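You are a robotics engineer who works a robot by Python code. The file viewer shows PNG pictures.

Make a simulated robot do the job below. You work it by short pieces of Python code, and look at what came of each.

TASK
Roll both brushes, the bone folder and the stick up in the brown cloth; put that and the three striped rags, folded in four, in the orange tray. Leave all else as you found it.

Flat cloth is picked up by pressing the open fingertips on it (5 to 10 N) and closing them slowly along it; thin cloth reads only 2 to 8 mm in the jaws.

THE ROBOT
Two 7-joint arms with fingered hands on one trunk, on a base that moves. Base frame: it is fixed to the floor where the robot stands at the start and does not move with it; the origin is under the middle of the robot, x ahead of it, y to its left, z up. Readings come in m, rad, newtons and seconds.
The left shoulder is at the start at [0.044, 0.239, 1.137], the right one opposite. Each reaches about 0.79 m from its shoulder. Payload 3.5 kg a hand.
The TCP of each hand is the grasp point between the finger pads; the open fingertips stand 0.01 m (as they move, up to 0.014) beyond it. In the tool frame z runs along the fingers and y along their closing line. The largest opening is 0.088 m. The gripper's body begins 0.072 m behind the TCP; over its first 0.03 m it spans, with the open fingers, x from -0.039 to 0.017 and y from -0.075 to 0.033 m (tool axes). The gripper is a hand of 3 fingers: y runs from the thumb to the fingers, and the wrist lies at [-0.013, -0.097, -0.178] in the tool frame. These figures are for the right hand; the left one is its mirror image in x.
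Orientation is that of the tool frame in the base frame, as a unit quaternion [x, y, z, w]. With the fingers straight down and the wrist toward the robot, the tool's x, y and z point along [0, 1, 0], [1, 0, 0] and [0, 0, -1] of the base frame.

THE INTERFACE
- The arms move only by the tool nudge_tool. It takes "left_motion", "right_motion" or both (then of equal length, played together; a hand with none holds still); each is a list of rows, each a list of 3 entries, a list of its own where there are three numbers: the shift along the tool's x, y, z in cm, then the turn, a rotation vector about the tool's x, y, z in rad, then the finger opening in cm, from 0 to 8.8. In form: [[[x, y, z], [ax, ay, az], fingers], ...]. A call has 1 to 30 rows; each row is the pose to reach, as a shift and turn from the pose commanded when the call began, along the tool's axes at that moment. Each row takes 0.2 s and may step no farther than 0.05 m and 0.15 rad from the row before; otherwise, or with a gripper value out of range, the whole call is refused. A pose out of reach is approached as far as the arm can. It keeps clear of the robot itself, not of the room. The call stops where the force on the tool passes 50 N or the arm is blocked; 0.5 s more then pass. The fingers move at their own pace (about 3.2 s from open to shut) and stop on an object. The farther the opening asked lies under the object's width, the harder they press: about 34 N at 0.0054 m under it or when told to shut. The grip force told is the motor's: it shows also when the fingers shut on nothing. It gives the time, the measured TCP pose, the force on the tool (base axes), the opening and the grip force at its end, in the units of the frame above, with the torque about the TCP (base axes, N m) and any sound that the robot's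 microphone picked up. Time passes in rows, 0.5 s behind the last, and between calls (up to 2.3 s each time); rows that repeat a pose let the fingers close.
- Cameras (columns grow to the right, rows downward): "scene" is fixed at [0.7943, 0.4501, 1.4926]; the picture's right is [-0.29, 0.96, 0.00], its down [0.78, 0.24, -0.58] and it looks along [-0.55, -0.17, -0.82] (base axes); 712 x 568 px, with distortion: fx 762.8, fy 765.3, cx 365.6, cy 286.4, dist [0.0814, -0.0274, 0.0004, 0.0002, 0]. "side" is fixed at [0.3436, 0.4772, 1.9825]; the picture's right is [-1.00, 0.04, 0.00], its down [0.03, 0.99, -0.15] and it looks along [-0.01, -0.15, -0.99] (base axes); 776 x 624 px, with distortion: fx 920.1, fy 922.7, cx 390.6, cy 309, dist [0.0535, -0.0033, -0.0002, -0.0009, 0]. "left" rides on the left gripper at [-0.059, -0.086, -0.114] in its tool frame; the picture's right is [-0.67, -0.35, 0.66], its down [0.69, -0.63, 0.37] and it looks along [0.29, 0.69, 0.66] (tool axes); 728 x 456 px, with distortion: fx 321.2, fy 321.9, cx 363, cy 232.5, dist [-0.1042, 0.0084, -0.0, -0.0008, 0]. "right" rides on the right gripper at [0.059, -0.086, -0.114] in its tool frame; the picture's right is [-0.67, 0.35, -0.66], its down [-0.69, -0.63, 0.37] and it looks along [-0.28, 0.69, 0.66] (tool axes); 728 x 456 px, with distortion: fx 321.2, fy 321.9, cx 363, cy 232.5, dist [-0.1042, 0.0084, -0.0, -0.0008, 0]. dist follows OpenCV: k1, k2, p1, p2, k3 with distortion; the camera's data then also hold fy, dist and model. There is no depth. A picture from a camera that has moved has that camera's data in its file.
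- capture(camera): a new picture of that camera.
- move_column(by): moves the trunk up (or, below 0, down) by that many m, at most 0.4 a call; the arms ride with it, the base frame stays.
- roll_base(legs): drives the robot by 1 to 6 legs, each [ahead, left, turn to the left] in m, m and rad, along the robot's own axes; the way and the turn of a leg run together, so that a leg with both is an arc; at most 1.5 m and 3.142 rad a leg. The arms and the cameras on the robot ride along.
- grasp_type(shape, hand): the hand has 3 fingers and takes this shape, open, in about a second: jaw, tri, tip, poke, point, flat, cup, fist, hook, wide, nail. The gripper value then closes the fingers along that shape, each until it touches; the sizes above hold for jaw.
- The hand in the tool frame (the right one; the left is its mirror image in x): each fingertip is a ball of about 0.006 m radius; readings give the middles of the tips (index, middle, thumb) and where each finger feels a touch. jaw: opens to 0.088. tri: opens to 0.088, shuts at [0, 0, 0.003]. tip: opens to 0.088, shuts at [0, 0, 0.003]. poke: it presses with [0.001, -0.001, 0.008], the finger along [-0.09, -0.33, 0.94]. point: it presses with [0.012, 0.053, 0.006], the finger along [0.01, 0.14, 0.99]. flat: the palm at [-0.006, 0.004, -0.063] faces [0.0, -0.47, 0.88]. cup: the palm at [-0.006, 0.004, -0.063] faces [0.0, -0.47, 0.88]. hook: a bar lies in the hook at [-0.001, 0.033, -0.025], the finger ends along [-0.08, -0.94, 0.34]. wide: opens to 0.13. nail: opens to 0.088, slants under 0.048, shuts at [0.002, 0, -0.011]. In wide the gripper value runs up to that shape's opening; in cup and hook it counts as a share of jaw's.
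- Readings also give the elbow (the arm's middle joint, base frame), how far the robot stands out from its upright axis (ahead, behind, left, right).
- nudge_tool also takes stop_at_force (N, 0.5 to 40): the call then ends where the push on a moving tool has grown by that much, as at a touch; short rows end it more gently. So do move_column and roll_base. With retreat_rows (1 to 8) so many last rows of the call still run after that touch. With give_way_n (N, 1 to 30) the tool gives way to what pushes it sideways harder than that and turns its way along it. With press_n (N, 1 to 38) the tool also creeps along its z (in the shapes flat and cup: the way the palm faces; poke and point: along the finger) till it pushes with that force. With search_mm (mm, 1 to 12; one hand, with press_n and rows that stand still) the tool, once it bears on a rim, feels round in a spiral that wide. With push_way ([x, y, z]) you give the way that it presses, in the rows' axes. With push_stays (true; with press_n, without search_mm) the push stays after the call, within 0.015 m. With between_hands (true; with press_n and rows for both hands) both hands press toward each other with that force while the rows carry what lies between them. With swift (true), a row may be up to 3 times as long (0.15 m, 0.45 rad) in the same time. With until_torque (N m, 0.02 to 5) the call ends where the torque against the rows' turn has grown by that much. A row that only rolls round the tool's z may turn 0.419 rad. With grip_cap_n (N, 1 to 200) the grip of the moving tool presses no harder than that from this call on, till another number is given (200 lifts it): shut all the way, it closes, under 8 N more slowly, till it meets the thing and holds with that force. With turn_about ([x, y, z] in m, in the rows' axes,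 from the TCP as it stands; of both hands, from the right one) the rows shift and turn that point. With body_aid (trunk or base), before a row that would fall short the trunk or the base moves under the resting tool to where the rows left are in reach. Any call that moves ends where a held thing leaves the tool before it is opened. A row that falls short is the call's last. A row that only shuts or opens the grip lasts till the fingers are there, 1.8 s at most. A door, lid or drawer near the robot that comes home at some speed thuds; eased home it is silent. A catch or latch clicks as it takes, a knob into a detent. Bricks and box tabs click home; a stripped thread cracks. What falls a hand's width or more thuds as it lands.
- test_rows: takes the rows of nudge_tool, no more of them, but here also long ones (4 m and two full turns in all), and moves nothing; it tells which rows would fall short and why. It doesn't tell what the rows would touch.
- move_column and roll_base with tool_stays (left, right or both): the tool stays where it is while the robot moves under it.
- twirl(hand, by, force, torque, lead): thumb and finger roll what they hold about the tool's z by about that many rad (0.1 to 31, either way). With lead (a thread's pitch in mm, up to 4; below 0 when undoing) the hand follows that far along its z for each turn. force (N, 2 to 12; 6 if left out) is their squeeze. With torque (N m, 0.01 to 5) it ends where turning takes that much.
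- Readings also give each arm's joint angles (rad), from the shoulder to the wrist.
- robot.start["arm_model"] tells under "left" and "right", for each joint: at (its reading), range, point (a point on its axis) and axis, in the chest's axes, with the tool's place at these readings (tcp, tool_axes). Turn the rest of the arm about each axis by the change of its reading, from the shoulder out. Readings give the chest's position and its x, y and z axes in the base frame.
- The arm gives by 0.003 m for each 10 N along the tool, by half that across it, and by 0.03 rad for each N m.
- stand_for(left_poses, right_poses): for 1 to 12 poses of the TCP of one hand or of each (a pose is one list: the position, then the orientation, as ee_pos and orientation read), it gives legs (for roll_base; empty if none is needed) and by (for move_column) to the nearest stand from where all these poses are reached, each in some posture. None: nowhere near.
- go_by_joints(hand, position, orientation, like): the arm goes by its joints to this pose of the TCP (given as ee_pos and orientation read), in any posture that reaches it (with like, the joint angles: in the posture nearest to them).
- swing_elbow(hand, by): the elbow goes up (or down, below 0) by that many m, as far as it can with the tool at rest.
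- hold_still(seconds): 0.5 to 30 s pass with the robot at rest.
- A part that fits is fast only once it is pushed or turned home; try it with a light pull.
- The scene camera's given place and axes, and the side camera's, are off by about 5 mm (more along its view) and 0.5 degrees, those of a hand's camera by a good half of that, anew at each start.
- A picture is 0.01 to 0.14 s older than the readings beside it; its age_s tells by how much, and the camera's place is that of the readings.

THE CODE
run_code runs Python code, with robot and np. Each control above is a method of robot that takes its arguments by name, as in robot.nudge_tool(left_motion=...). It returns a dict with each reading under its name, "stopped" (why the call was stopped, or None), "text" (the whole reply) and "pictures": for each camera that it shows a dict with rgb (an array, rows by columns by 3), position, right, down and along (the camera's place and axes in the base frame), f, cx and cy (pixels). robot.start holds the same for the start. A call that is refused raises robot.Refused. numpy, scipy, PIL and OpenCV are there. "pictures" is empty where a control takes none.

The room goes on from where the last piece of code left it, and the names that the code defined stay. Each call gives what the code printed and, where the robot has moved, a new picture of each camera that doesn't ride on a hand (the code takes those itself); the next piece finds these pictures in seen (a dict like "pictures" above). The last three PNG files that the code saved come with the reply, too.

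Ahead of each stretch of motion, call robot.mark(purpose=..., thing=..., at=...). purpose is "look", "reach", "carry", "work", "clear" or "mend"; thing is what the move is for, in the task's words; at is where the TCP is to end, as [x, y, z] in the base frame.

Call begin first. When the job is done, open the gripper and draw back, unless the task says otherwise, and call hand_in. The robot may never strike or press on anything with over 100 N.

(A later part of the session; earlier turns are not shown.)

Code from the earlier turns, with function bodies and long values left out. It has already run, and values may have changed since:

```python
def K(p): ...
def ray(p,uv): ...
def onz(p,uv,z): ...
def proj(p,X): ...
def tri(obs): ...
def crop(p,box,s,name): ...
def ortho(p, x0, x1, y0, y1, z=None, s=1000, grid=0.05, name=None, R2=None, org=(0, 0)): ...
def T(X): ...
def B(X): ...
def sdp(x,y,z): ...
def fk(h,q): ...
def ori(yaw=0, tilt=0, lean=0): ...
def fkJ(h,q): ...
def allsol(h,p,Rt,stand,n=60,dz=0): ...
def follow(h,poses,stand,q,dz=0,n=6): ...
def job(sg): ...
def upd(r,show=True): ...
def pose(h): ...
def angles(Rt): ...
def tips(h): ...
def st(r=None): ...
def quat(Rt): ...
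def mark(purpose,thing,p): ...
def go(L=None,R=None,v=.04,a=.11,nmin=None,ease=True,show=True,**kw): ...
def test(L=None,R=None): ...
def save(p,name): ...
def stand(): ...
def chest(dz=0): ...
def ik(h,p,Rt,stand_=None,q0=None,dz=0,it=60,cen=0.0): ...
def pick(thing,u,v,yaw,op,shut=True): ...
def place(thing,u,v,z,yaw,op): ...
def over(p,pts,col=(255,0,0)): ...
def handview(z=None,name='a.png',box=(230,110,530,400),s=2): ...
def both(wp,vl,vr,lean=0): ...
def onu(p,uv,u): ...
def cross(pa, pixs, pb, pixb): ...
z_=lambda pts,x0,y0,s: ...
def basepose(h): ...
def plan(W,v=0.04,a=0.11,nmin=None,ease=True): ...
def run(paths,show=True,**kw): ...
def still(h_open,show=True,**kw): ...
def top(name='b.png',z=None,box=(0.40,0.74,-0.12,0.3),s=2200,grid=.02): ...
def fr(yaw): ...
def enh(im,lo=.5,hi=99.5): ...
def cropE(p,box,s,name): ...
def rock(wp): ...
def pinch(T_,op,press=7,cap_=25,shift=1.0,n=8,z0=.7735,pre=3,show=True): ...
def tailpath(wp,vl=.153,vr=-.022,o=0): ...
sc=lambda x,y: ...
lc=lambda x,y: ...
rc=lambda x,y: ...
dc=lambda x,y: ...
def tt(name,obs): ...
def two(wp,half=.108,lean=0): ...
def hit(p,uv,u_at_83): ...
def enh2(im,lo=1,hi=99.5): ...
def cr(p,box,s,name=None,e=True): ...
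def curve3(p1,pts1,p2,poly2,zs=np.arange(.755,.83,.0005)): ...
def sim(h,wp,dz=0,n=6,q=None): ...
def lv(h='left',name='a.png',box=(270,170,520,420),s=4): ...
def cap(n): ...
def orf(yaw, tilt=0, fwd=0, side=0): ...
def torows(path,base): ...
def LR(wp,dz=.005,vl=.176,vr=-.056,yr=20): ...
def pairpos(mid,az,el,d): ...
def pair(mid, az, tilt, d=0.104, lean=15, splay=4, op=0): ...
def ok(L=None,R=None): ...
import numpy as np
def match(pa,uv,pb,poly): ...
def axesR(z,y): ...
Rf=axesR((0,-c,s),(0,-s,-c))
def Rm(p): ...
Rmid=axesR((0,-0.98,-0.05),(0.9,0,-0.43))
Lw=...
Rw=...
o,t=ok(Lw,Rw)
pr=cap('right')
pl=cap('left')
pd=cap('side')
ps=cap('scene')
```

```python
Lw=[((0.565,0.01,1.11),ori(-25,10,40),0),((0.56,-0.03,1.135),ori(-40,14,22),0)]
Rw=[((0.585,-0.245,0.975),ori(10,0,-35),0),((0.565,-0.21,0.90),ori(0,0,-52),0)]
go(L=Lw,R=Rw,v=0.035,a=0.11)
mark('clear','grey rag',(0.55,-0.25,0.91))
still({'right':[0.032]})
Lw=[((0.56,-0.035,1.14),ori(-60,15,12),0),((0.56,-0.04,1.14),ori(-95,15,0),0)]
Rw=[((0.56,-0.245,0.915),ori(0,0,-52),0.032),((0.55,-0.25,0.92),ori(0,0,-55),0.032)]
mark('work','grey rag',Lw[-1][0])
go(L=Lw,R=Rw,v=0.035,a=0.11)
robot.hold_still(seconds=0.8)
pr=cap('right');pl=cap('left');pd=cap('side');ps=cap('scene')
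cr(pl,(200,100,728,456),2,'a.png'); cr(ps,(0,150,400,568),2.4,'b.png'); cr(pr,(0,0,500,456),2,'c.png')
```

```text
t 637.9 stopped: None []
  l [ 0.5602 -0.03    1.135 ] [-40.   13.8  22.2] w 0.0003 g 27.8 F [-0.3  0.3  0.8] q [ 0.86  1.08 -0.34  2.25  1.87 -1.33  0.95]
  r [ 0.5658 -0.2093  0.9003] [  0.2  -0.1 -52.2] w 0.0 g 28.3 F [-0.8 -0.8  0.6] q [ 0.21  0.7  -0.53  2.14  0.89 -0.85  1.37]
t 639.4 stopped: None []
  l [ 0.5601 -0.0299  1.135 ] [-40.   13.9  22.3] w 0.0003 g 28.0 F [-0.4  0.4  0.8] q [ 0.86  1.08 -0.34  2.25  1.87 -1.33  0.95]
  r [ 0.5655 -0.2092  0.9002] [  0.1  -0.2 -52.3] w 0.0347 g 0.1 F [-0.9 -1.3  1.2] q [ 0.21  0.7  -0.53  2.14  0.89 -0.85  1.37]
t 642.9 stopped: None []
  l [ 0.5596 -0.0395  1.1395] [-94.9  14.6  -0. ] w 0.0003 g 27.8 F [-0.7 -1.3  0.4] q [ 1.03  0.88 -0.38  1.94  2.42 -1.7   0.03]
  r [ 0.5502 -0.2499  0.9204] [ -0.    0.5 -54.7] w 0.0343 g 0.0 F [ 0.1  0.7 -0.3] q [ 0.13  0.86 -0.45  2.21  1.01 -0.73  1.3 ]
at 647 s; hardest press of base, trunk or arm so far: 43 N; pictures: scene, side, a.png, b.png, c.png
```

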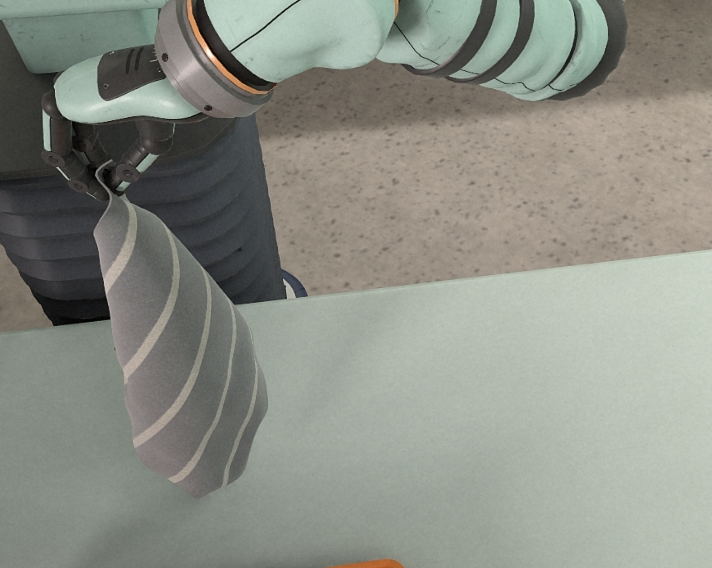

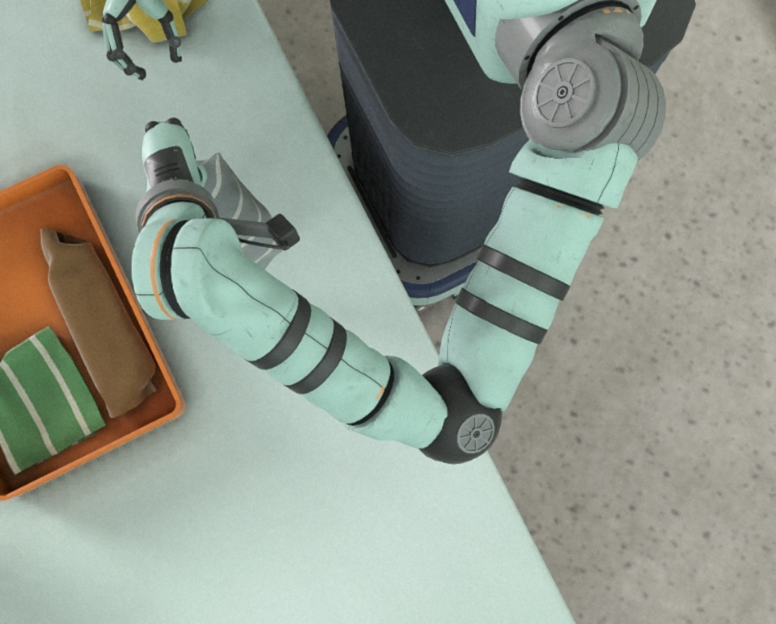

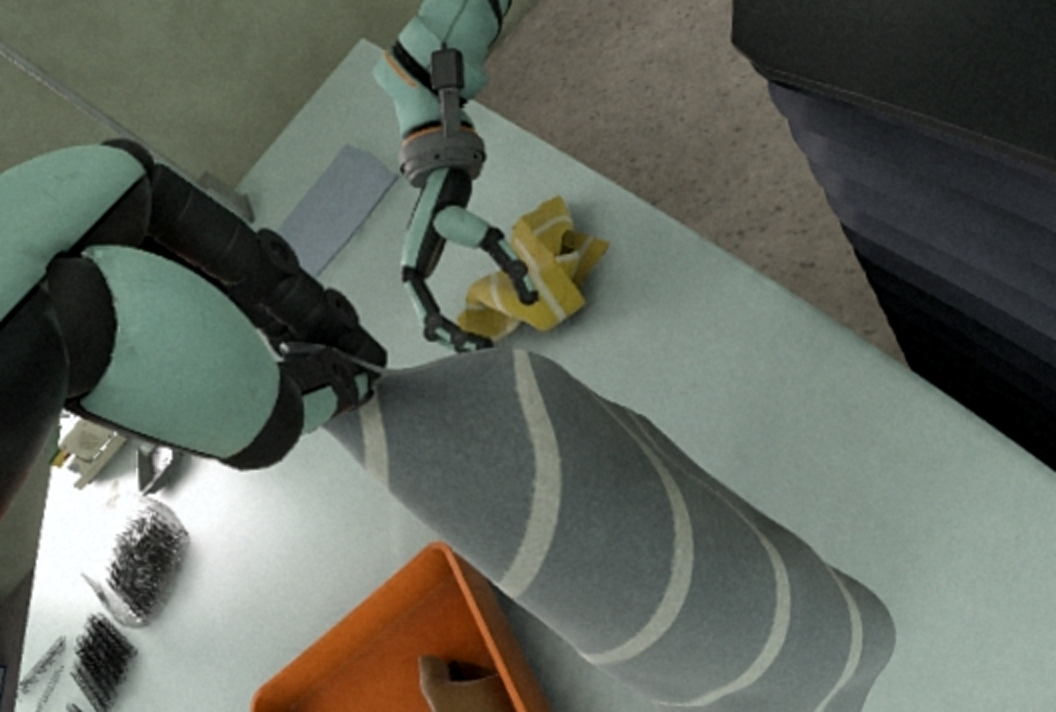

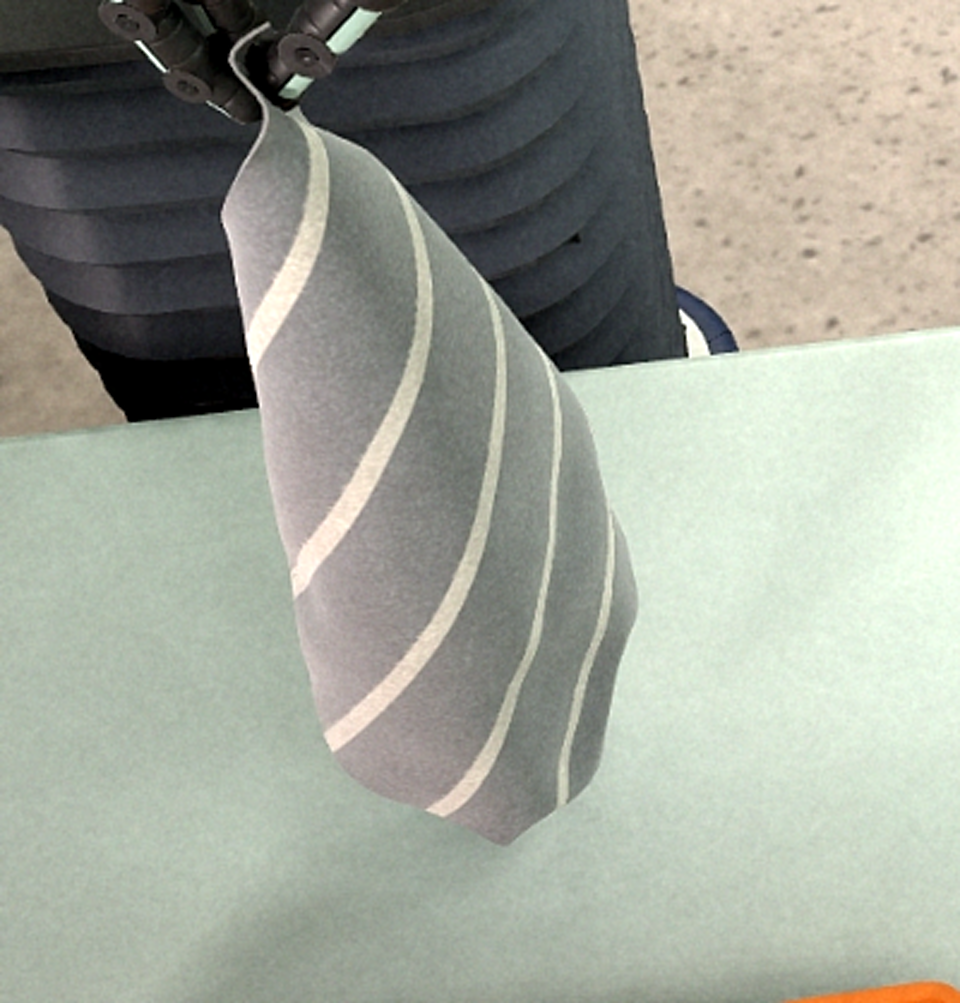

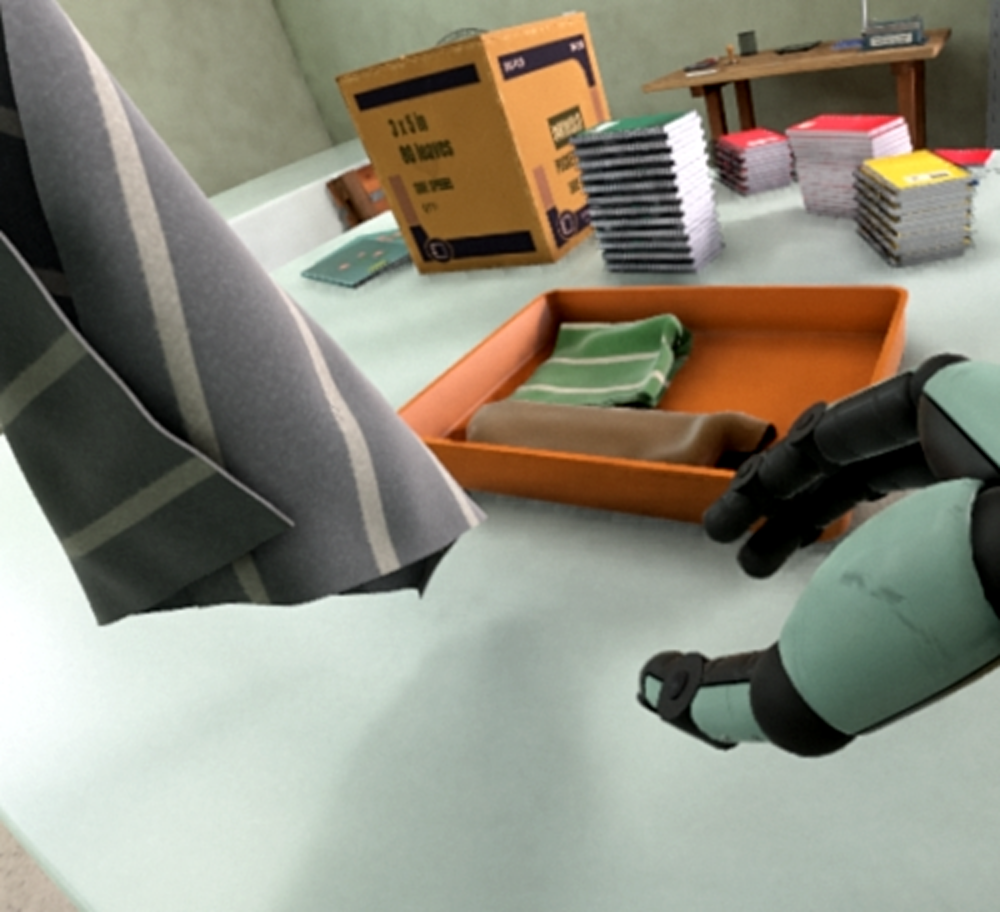

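```python
cr(pd,(170,130,310,280),6.5,'a.png'); cr(pr,(0,100,260,330),4,'b.png')
tt('C3',[(pr,(146.5,262)),(pd,(218,153))])
```

```text
C3 [ 0.5368 -0.1154  0.9294] [array([-4.6,  4. ]), array([-3. ,  0.3])]
at 647 s; hardest press of base, trunk or arm so far: 43 N; pictures: a.png, b.png
```

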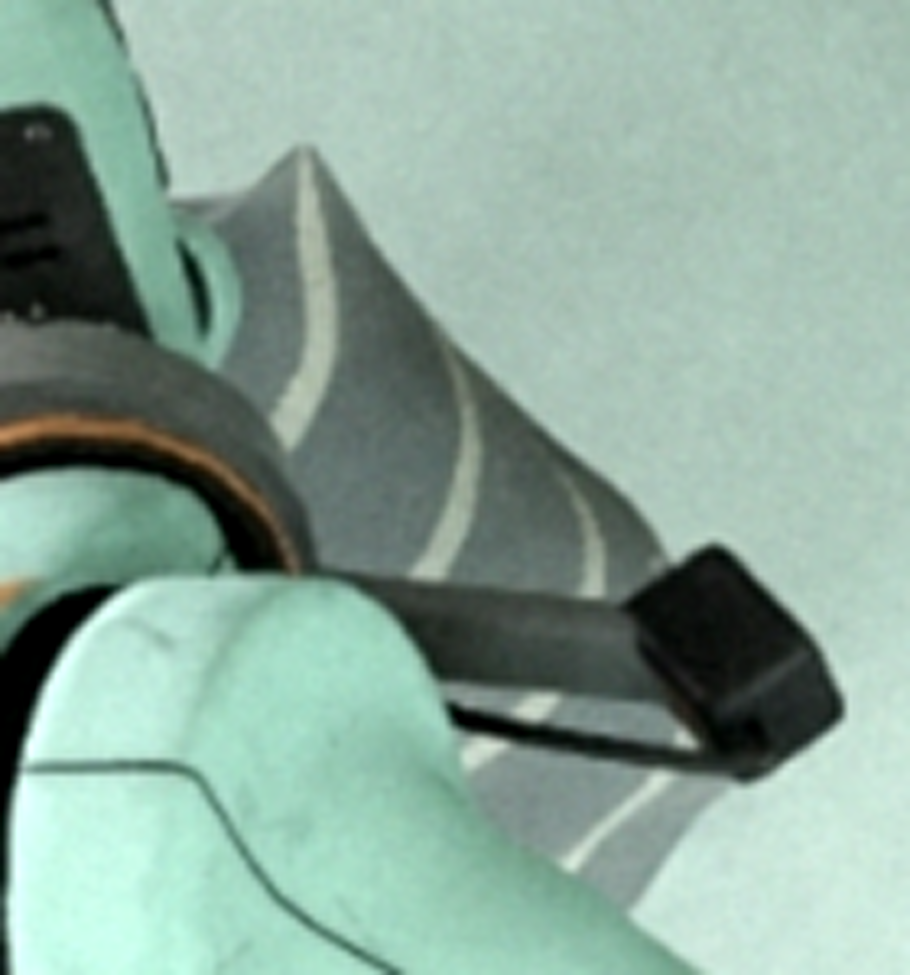

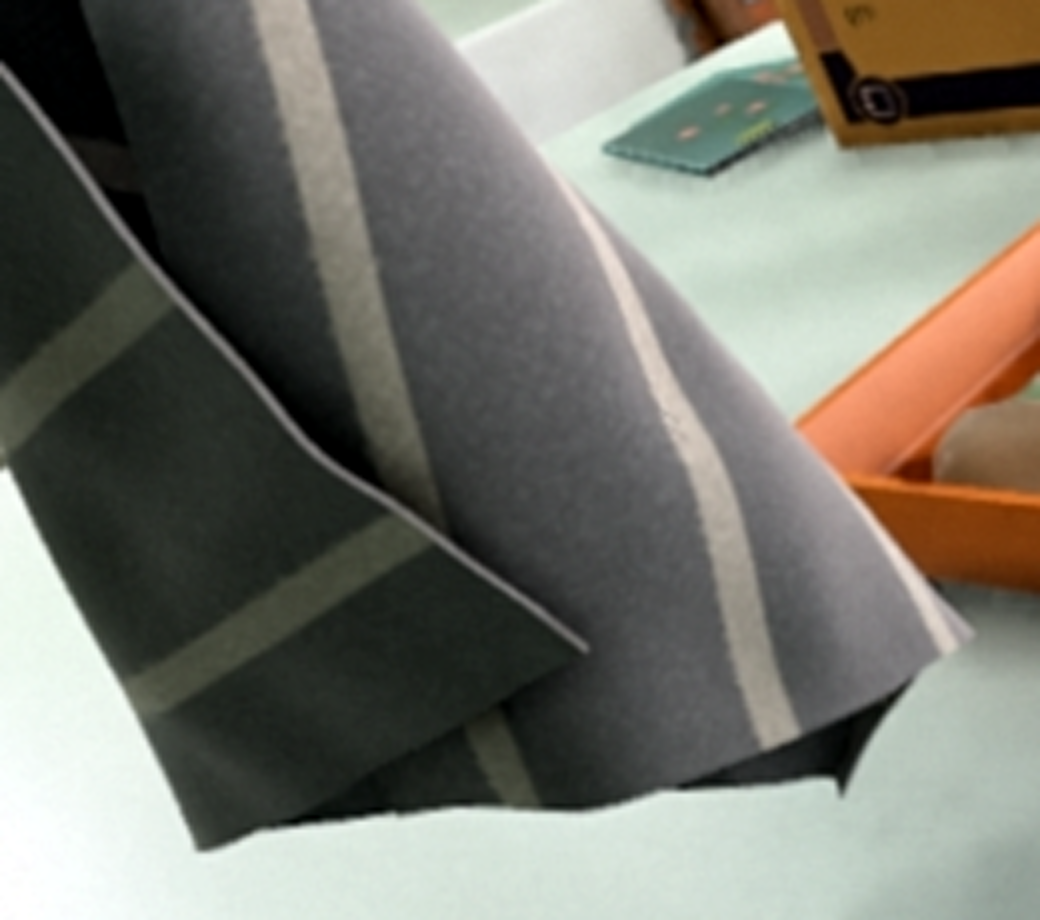

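```python
PRa=pr
mark('reach','grey rag, second corner',(0.545,-0.09,0.92))
go(R=[((0.555,-0.165,0.935),ori(12,0,-62),0.03)],v=0.03)
pr=cap('right'); cr(pr,(60,130,400,456),3,'a.png')
for z in (0.90,0.92,0.93):
    X=onz(PRa,(146.5,262),z); print(np.round(T(X),3),proj(pr,X))
```

```text
t 649.3 stopped: None []
  l [ 0.5594 -0.0392  1.1396] [-94.9  14.6  -0. ] w 0.0003 g 28.2 F [-0.6 -1.1  0.6] q [ 1.03  0.88 -0.38  1.94  2.42 -1.7   0.03]
  r [ 0.5549 -0.1652  0.9348] [ 11.9  -0.1 -62. ] w 0.0311 g 0.0 F [ 0.8 -0.5 -1.3] q [ 0.37  0.76 -0.65  2.08  1.21 -0.66  1.15]
[ 0.561 -0.063  0.9  ] [[262.8826 290.7901]]
[ 0.547 -0.099  0.92 ] [[268.0595 299.108 ]]
[ 0.54  -0.117  0.93 ] [[271.5638 304.7145]]
at 650 s; hardest press of base, trunk or arm so far: 43 N; pictures: scene, side, a.png
```

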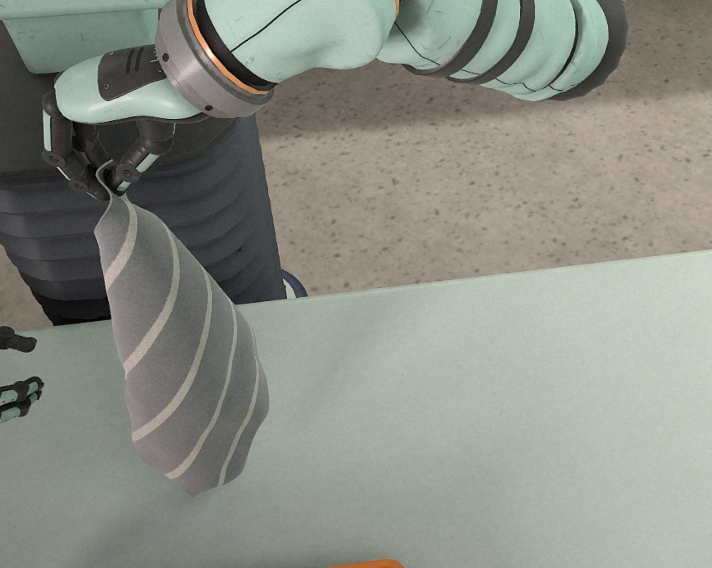

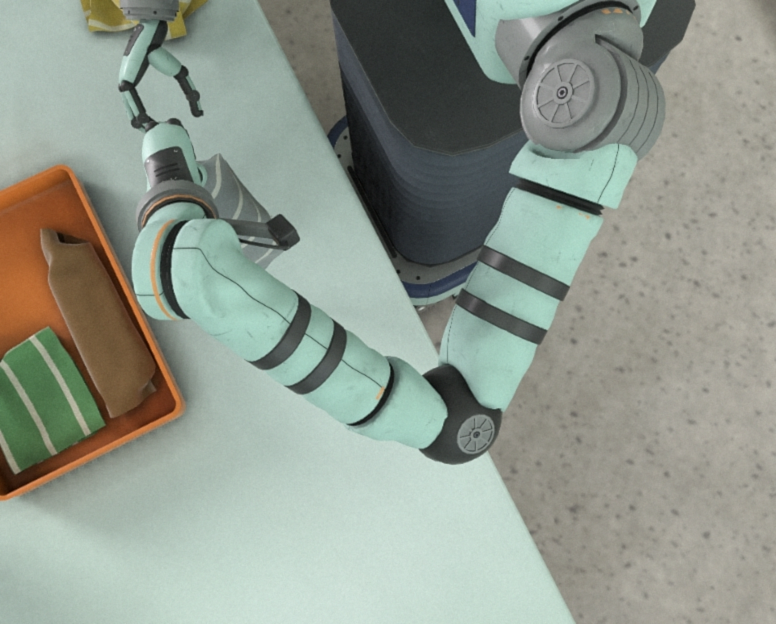

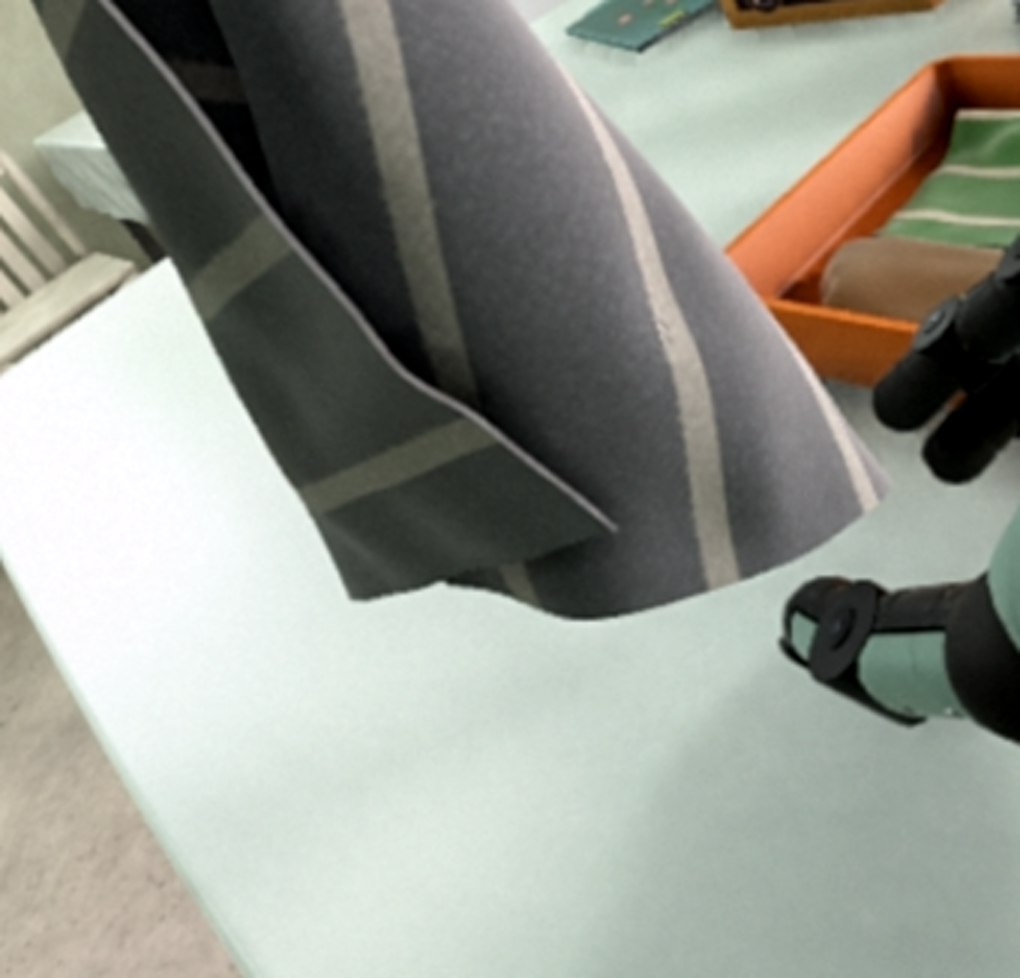

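```python
from scipy.optimize import least_squares
obsA=[(38.5,170.5),(103,130+100+0.5),(146.5,262)]
obsB=[(152.7,205),(222.3,271.7),(265.5,306.7)]
for a,b in zip(obsA,obsB): tt('pt',[(PRa,a),(pr,b)])
tt('s2 end',[(pd,(217,153)),(pl,(460,274.5))])
def res(x):
    P=x[:9].reshape(3,3); sh=np.r_[x[9:11],0]; out=[]
    for i in range(3):
        out+=list(np.array(proj(PRa,B(P[i]+sh))).ravel()-obsA[i]); out+=list(np.array(proj(pr,B(P[i]))).ravel()-obsB[i])
    out+=[(np.linalg.norm(P[0]-P[1])-0.0465)/0.001,(np.linalg.norm(P[1]-P[2])-0.028)/0.002]+list(x[9:11]/0.002)
    out+=[(np.linalg.norm(P[2]-np.array([0.5594,-0.0392,1.1396]))-0.226)/0.006]
    return np.array(out)
sol=least_squares(res,np.r_[0.53,-0.07,0.98,0.54,-0.08,0.935,0.55,-0.09,0.915,0,0]); print(sol.x.round(4),np.round(sol.fun,1))
for uv in [(176,330),(165,296),(126,231)]:
    print('ray',[np.round(T(ray(pr,uv)[0]+t*ray(pr,uv)[1]),3) for t in (0.22,0.26,0.30)])
tt('inner s2 bottom',[(PRa,(195,285)),(pr,(301,325))])
tt('flap bend',[(PRa,(50,312.5)),(pr,(178,330))])
```

```text
pt [ 0.5317 -0.0842  0.9991] [array([-2.7,  0. ]), array([ 2.9, -0.2])]
pt [ 0.5352 -0.1013  0.9562] [array([-2.1,  0.7]), array([ 2.2, -0.9])]
pt [ 0.5395 -0.1135  0.9288] [array([-2.6,  1.2]), array([ 2.8, -1.4])]
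s2 end [ 0.5297 -0.0517  1.0952] [array([ 0.4, -0.3]), array([-0.5,  0.7])]
[ 0.5317 -0.0795  0.9983  0.534  -0.1008  0.9565  0.5376 -0.1148  0.9305  0.0019 -0.0023] [-0.3 -0.4  0.4  0.5  0.3 -0.1 -0.2  0.1 -0.7  0.1  0.5 -0.2  0.4  0.9  0.9 -1.2 -0.4]
ray [array([ 0.502, -0.065,  0.928]), array([ 0.504, -0.031,  0.907]), array([0.506, 0.003, 0.886])]
ray [array([ 0.511, -0.057,  0.945]), array([ 0.515, -0.021,  0.927]), array([0.519, 0.014, 0.91 ])]
ray [array([ 0.52 , -0.042,  0.985]), array([ 0.526, -0.004,  0.975]), array([0.531, 0.034, 0.964])]
inner s2 bottom [ 0.5611 -0.0976  0.879 ] [array([-6. ,  2.7]), array([ 6.2, -2.8])]
flap bend [ 0.5017 -0.0072  0.8928] [array([ 6.5, -3.6]), array([-6.3,  3.6])]
at 650 s; hardest press of base, trunk or arm so far: 43 N; pictures: none, as the robot has not moved
```

```python
PRb=pr
Rg=ori(17,0,-65); zt=Rg[:,2]; Pg=np.array([0.5315,-0.091,0.937])
go(R=[(Pg-0.042*zt,Rg,0.028)],v=0.02)
pr=cap('right'); cr(pr,(160,130,460,420),3.4,'a.png')
print(proj(pr,B([0.538,-0.114,0.930])),proj(pr,B([0.534,-0.101,0.9565])),proj(pr,B([0.532,-0.0795,0.998])))
```

```text
t 651.4 stopped: None []
  l [ 0.5595 -0.039   1.1395] [-94.9  14.6  -0. ] w 0.0003 g 27.5 F [-0.6 -1.3  0.7] q [ 1.03  0.88 -0.38  1.94  2.42 -1.7   0.03]
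  r [ 0.5425 -0.1272  0.9556] [ 16.9   0.1 -65.2] w 0.0287 g 0.1 F [ 1.2 -1.7 -0.7] q [ 0.44  0.7  -0.7   2.08  1.26 -0.67  1.15]
[[346.4303 331.3501]] [[305.0122 297.0787]] [[238.7918 230.1269]]
at 652 s; hardest press of base, trunk or arm so far: 43 N; pictures: scene, side, a.png
```

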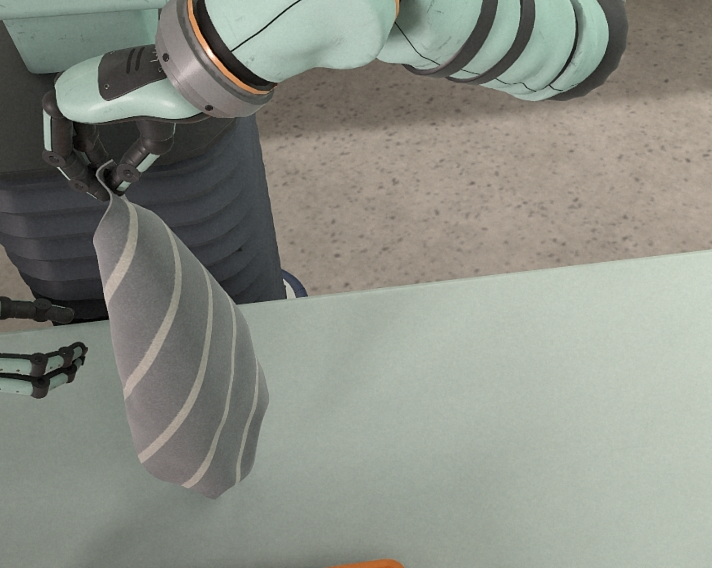

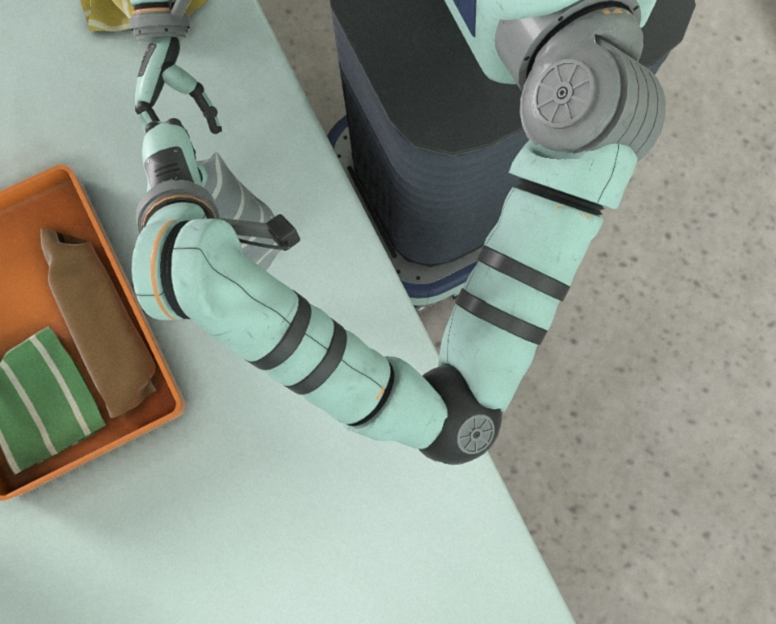

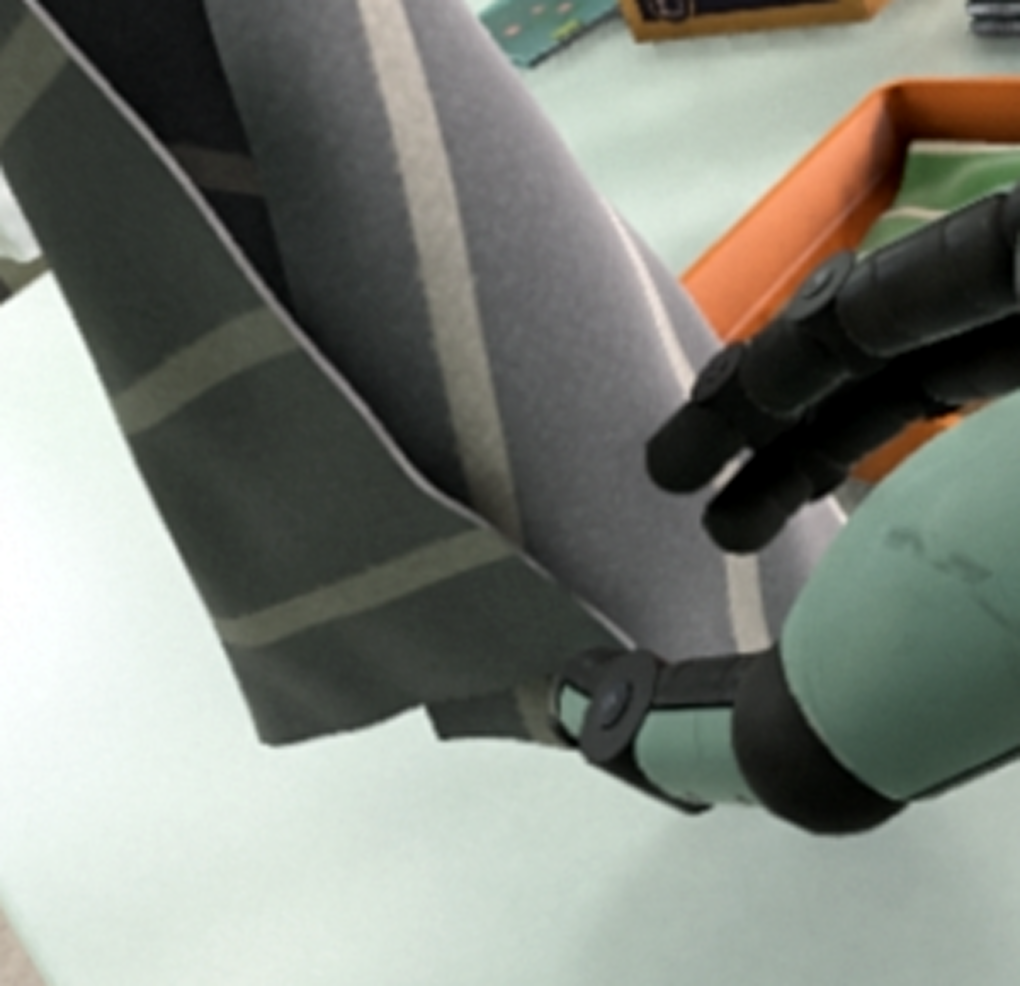

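```python
obsC=[(243.2,224.7),(307.6,288.8),(347.5,320.5)]
for a,b,c_ in zip(obsA,obsB,obsC): tt('ABC',[(PRa,a),(PRb,b),(pr,c_)]); tt('BC',[(PRb,b),(pr,c_)])
def res1(x,p,obs):
    P=x.reshape(3,3); out=[]
    for i in range(3): out+=list(np.array(proj(p,B(P[i]))).ravel()-obs[i])
    out+=[(np.linalg.norm(P[0]-P[1])-0.0465)/0.001,(np.linalg.norm(P[1]-P[2])-0.028)/0.002,(np.linalg.norm(P[2]-np.array([0.5594,-0.0392,1.1396]))-0.226)/0.004,(np.linalg.norm(P[0]-np.array([0.5297,-0.0517,1.0952]))-0.095)/0.003]
    return np.array(out)
sol=least_squares(res1,sol.x[:9],args=(pr,obsC)); print(sol.x.round(4),np.round(sol.fun,1))
p2=cap('right'); cr(p2,(160,130,460,420),3.4,'a.png')
print(tips('right'))
```

```text
ABC [ 0.5337 -0.0797  0.9984] [array([-1.6, -0.7]), array([ 3.8, -2. ]), array([-2. ,  2.8])]
BC [ 0.5309 -0.0883  1.0017] [array([ 1.6, -3.1]), array([-1.5,  3.2])]
ABC [ 0.538  -0.0954  0.9538] [array([-0.8, -0. ]), array([ 2.7, -3.4]), array([-1.8,  3.5])]
BC [ 0.5367 -0.0986  0.9561] [array([ 1.7, -3.8]), array([-1.7,  3.8])]
ABC [ 0.5436 -0.1055  0.924 ] [array([-1. ,  0.4]), array([ 2.8, -5. ]), array([-1.7,  4.6])]
BC [ 0.5423 -0.1077  0.9263] [array([ 1.9, -5. ]), array([-1.8,  5.1])]
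[ 0.5334 -0.0854  1.0013  0.5388 -0.0981  0.9567  0.5437 -0.1101  0.9305] [-0.1 -0.1  0.   0.  -0.   0.   0.2  0.6 -1.2  1.6]
[[ 0.5604 -0.1168  0.9584]
 [ 0.5624 -0.123   0.9461]
 [ 0.5231 -0.1316  0.9553]]
at 652 s; hardest press of base, trunk or arm so far: 43 N; pictures: a.png
```

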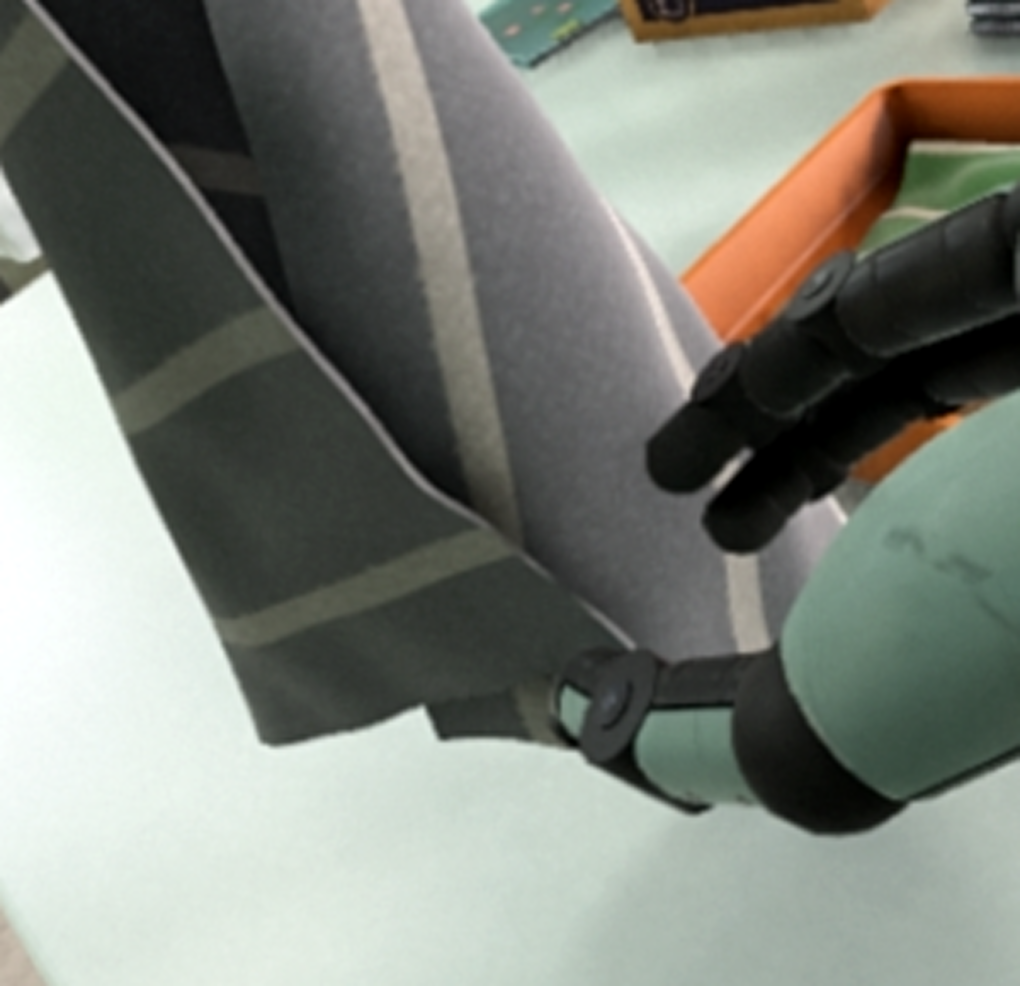

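```python
Pg=np.array([0.535,-0.087,0.9365])
go(R=[(Pg,Rg,0.028)],v=0.015,show=False)
still({'right':[0.014,0.004,0,0,0]},grip_cap_n=28)
pr=cap('right'); cr(pr,(160,130,460,420),3.4,'a.png'); ps=cap('scene'); cr(ps,(0,250,300,520),3.4,'b.png')
```

```text
t 655.9 stopped: None []
  l [ 0.5595 -0.0391  1.1394] [-94.9  14.6  -0. ] w 0.0003 g 28.1 F [-1.2 -1.1  0.4] q [ 1.03  0.88 -0.38  1.94  2.42 -1.7   0.03]
  r [ 0.5357 -0.0873  0.9353] [ 17.   -0.2 -64.7] w 0.0032 g 27.9 F [ 6.1 -1.2  0.3] q [ 0.44  0.56 -0.75  2.02  1.11 -0.71  1.21]
at 657 s; hardest press of base, trunk or arm so far: 43 N; pictures: scene, side, a.png, b.png
```

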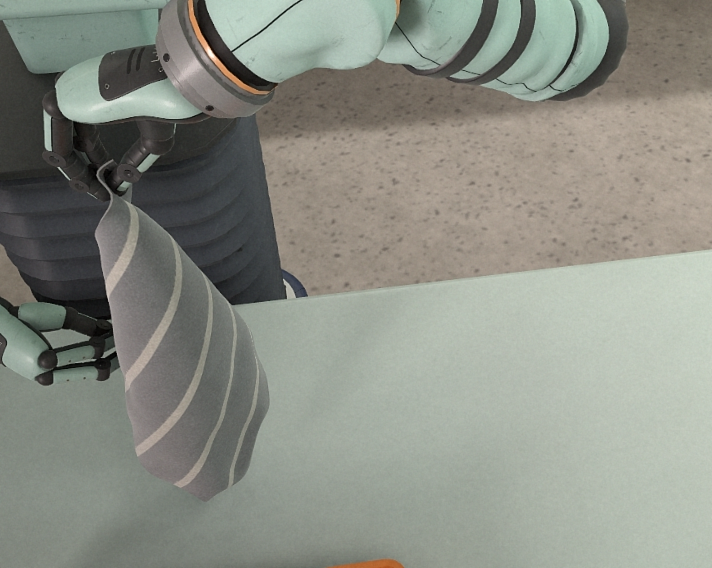

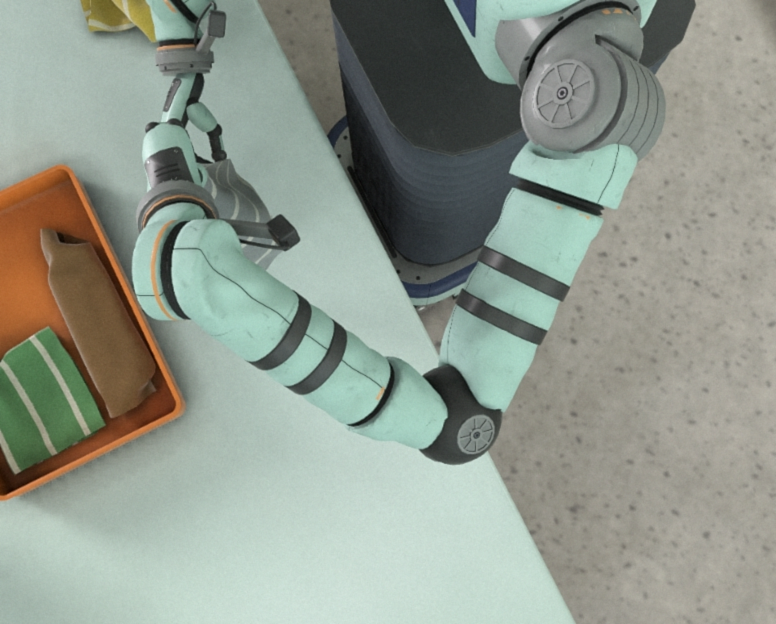

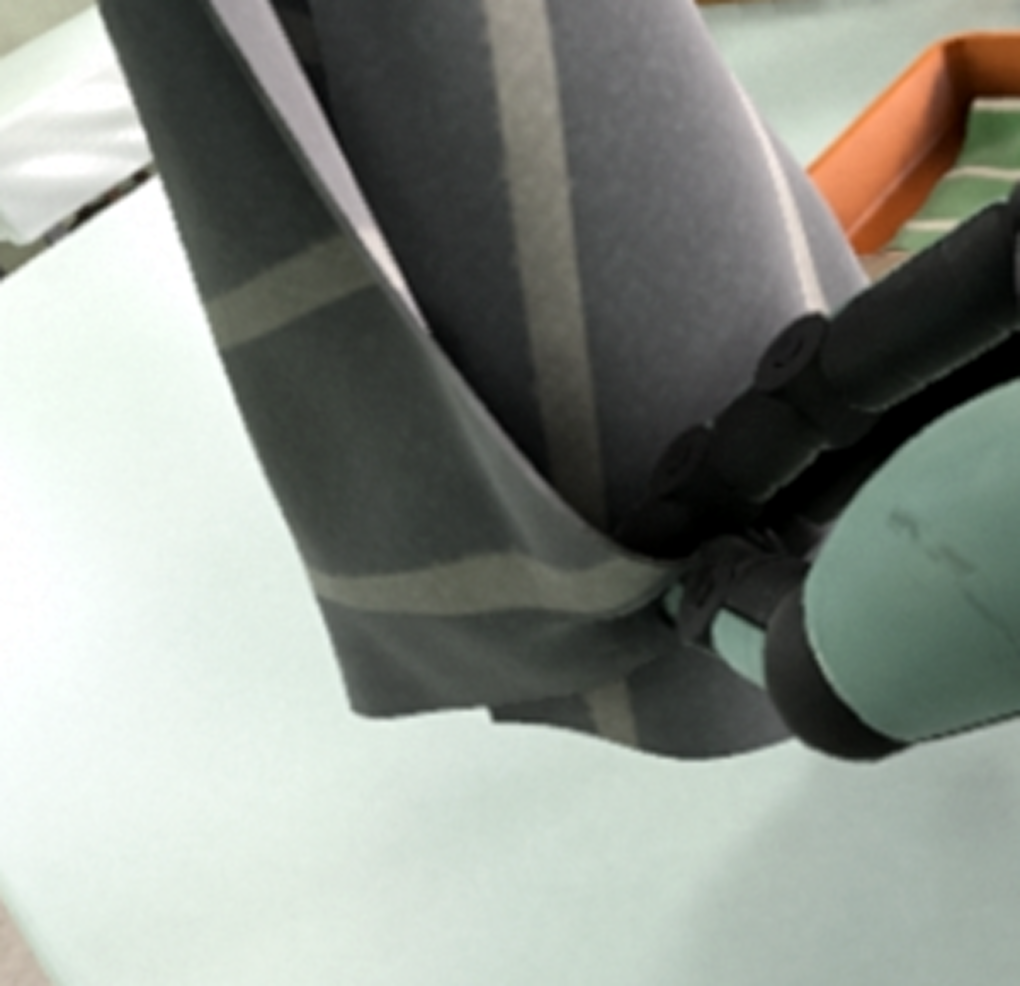

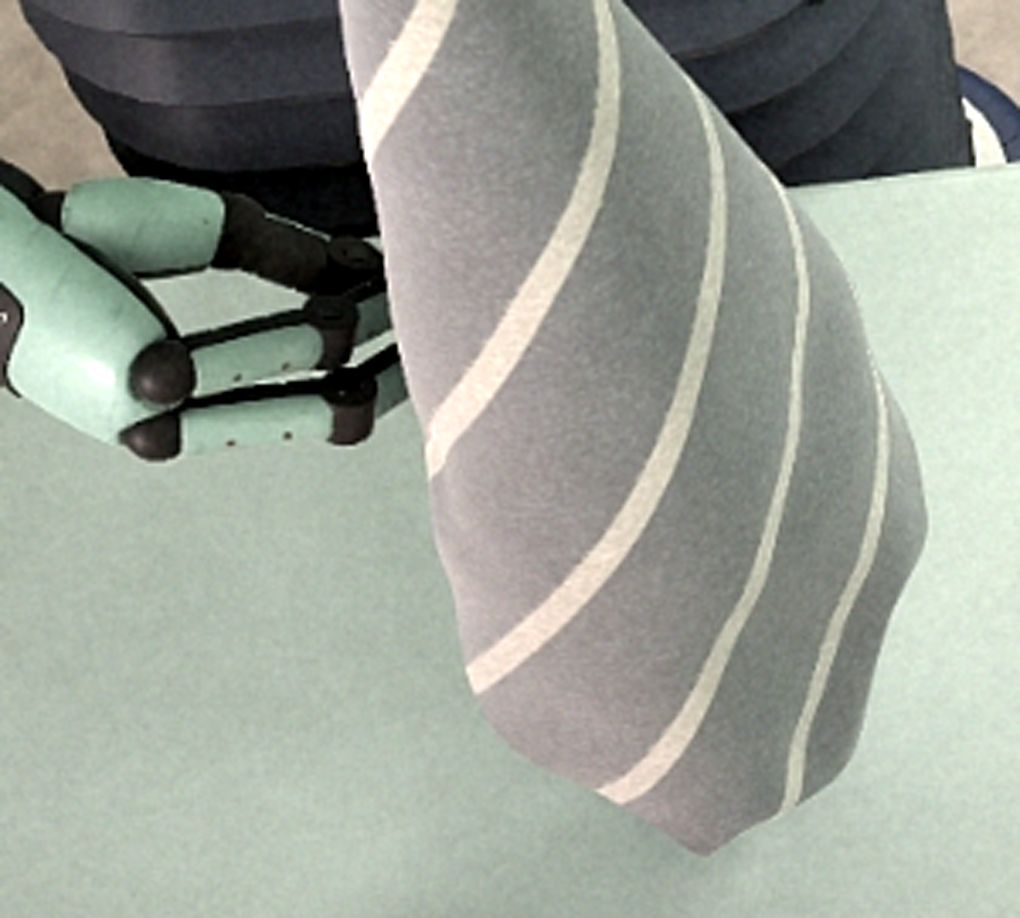

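```python
for al in (30,-30):
    print('alpha',al)
    e=np.array([np.cos(np.radians(al)),np.sin(np.radians(al)),0]); c0=np.array([0.56,-0.09,0])
    W=[pair(c0+0.08*e+[0,0,1.05],al,15,d=0.215,lean=22,splay=0),pair(c0-0.085*e+[0,0,0.90],al,10,d=0.215,lean=22,splay=0),pair(c0+0.055*e+[0,0,0.778],al,0,d=0.215,lean=18,splay=0)]
    az=al-90*np.sign(al)
    W+=[pair(c0+[0,0,0.86],(al+az)/2,0,d=0.17),pair(c0+[0,0,0.772],az,2),pair(c0+[0,0,0.88],az*0.8,4),pair((0.66,-0.135,0.90),0,12)]
    sim('left',[w[0] for w in W],n=6); sim('right',[w[1] for w in W],n=6)
```

```text
alpha 30
l [0.576 0.043 1.05 ] [30. 15. 22.] [ 0.41 -0.35 -0.04  2.46  0.21 -2.17  1.08] 0.021 [ 0.3  -0.01  0.93]
l [ 0.433 -0.039  0.9  ] [30. 10. 22.] [-0.85 -0.35 -0.77  2.46 -0.52 -1.    0.89] 0.0106 [ 0.   -0.04  1.  ]
l [0.554 0.031 0.778] [30. -0. 18.] [-0.14 -0.1  -0.19  2.03  0.08 -1.34  1.11] 0.0 [0.15 0.07 0.9 ]
l [ 0.582 -0.008  0.86 ] [-19.  -0.  15.] [ 0.22  0.28 -0.21  2.05  1.01 -1.69  0.73] 0.0 [0.27 0.18 0.91]
l [ 0.605 -0.064  0.772] [-64.   2.  15.] [ 0.5   0.3  -0.39  1.39  1.48 -1.49 -0.22] 0.0 [0.35 0.17 0.94]
l [ 0.599 -0.055  0.88 ] [-52.   4.  15.] [ 0.49  0.46 -0.38  1.82  1.47 -1.56  0.29] 0.0 [0.35 0.21 0.96]
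l [ 0.66  -0.083  0.9  ] [-4. 12. 14.] [ 0.42  0.16 -0.41  1.91  0.5  -1.5   1.04] 0.0 [0.32 0.13 0.92]
r [ 0.683 -0.143  1.05 ] [ 30.  15. -22.] [ 1.05  0.73 -0.75  1.82  1.32 -1.1   1.  ] 0.0 [ 0.46 -0.51  1.1 ]
r [ 0.54  -0.226  0.9  ] [ 30.  10. -22.] [ 0.47  0.96 -0.77  2.22  0.99 -0.91  0.98] 0.0 [ 0.32 -0.6   1.03]
r [ 0.661 -0.156  0.778] [ 30.  -0. -18.] [ 0.8   0.5  -0.98  1.37  1.11 -0.84  0.68] 0.0 [ 0.42 -0.47  1.  ]
r [ 0.538 -0.172  0.86 ] [-11.  -0. -15.] [ 0.38  0.34 -0.82  2.15  0.57 -1.96  1.91] 0.0 [ 0.31 -0.45  0.92]
r [ 0.515 -0.116  0.772] [-56.   2. -15.] [ 0.14 -0.24 -0.83  1.56 -0.15 -2.08  2.51] 0.0 [ 0.23 -0.28  0.91]
r [ 0.521 -0.125  0.88 ] [-44.   4. -15.] [ 0.12 -0.28 -0.81  1.92 -0.14 -2.2   2.1 ] 0.0 [ 0.22 -0.27  0.91]
r [ 0.66  -0.187  0.9  ] [  4.  12. -14.] [ 0.53  0.39 -0.6   1.92  0.57 -1.47  1.3 ] 0.0 [ 0.36 -0.46  0.95]
alpha -30
l [ 0.683 -0.037  1.05 ] [-30.  15.  22.] [ 0.82  0.8  -0.45  1.86  1.52 -1.24  0.75] 0.0 [0.41 0.28 1.06]
l [0.54  0.046 0.9  ] [-30.  10.  22.] [ 0.14  0.96 -0.33  2.17  1.39 -0.98  0.48] 0.0 [0.24 0.35 1.02]
l [ 0.661 -0.024  0.778] [-30.  -0.  18.] [ 0.57  0.54 -0.62  1.44  1.25 -1.02  0.36] 0.0 [0.37 0.23 0.97]
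l [ 0.538 -0.008  0.86 ] [11. -0. 15.] [ 0.15  0.43 -0.53  2.28  0.6  -1.8   1.58] 0.0 [0.24 0.22 0.92]
l [ 0.515 -0.064  0.772] [56.  2. 15.] [-0.02 -0.1  -0.69  1.83 -0.22 -1.92  2.23] 0.0 [0.18 0.06 0.9 ]
l [ 0.521 -0.055  0.88 ] [44.  4. 15.] [ 0.   -0.15 -0.66  2.17 -0.12 -2.09  1.86] 0.0 [0.19 0.04 0.9 ]
l [ 0.66  -0.083  0.9  ] [-4. 12. 14.] [ 0.49  0.31 -0.53  1.92  0.55 -1.48  1.22] 0.0 [0.34 0.17 0.94]
r [ 0.576 -0.223  1.05 ] [-30.  15. -22.] [ 0.55  0.06 -0.53  2.41  0.7  -2.72  2.14] 0.0 [ 0.35 -0.36  0.94]
r [ 0.433 -0.141  0.9  ] [-30.  10. -22.] [ 0.08  0.1  -1.18  2.31 -0.04 -2.28  2.26] 0.0 [ 0.2  -0.38  0.89]
r [ 0.554 -0.211  0.778] [-30.  -0. -18.] [ 0.21  0.29 -0.78  1.93  0.21 -1.7   2.03] 0.0 [ 0.25 -0.44  0.91]
r [ 0.582 -0.172  0.86 ] [ 19.  -0. -15.] [ 0.58  0.57 -0.8   1.99  0.89 -1.42  1.29] 0.0 [ 0.37 -0.5   0.98]
r [ 0.605 -0.116  0.772] [ 64.   2. -15.] [ 0.84  0.43 -1.03  1.3   1.58 -0.94 -0.08] 0.0 [ 0.43 -0.44  1.  ]
r [ 0.599 -0.125  0.88 ] [ 52.   4. -15.] [ 0.89  0.62 -0.98  1.75  1.35 -1.04  0.55] 0.0 [ 0.43 -0.49  1.04]
r [ 0.66  -0.187  0.9  ] [  4.  12. -14.] [ 0.66  0.54 -0.77  1.93  0.61 -1.42  1.51] 0.0 [ 0.39 -0.49  0.98]
at 657 s; hardest press of base, trunk or arm so far: 43 N; pictures: none, as the robot has not moved
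```

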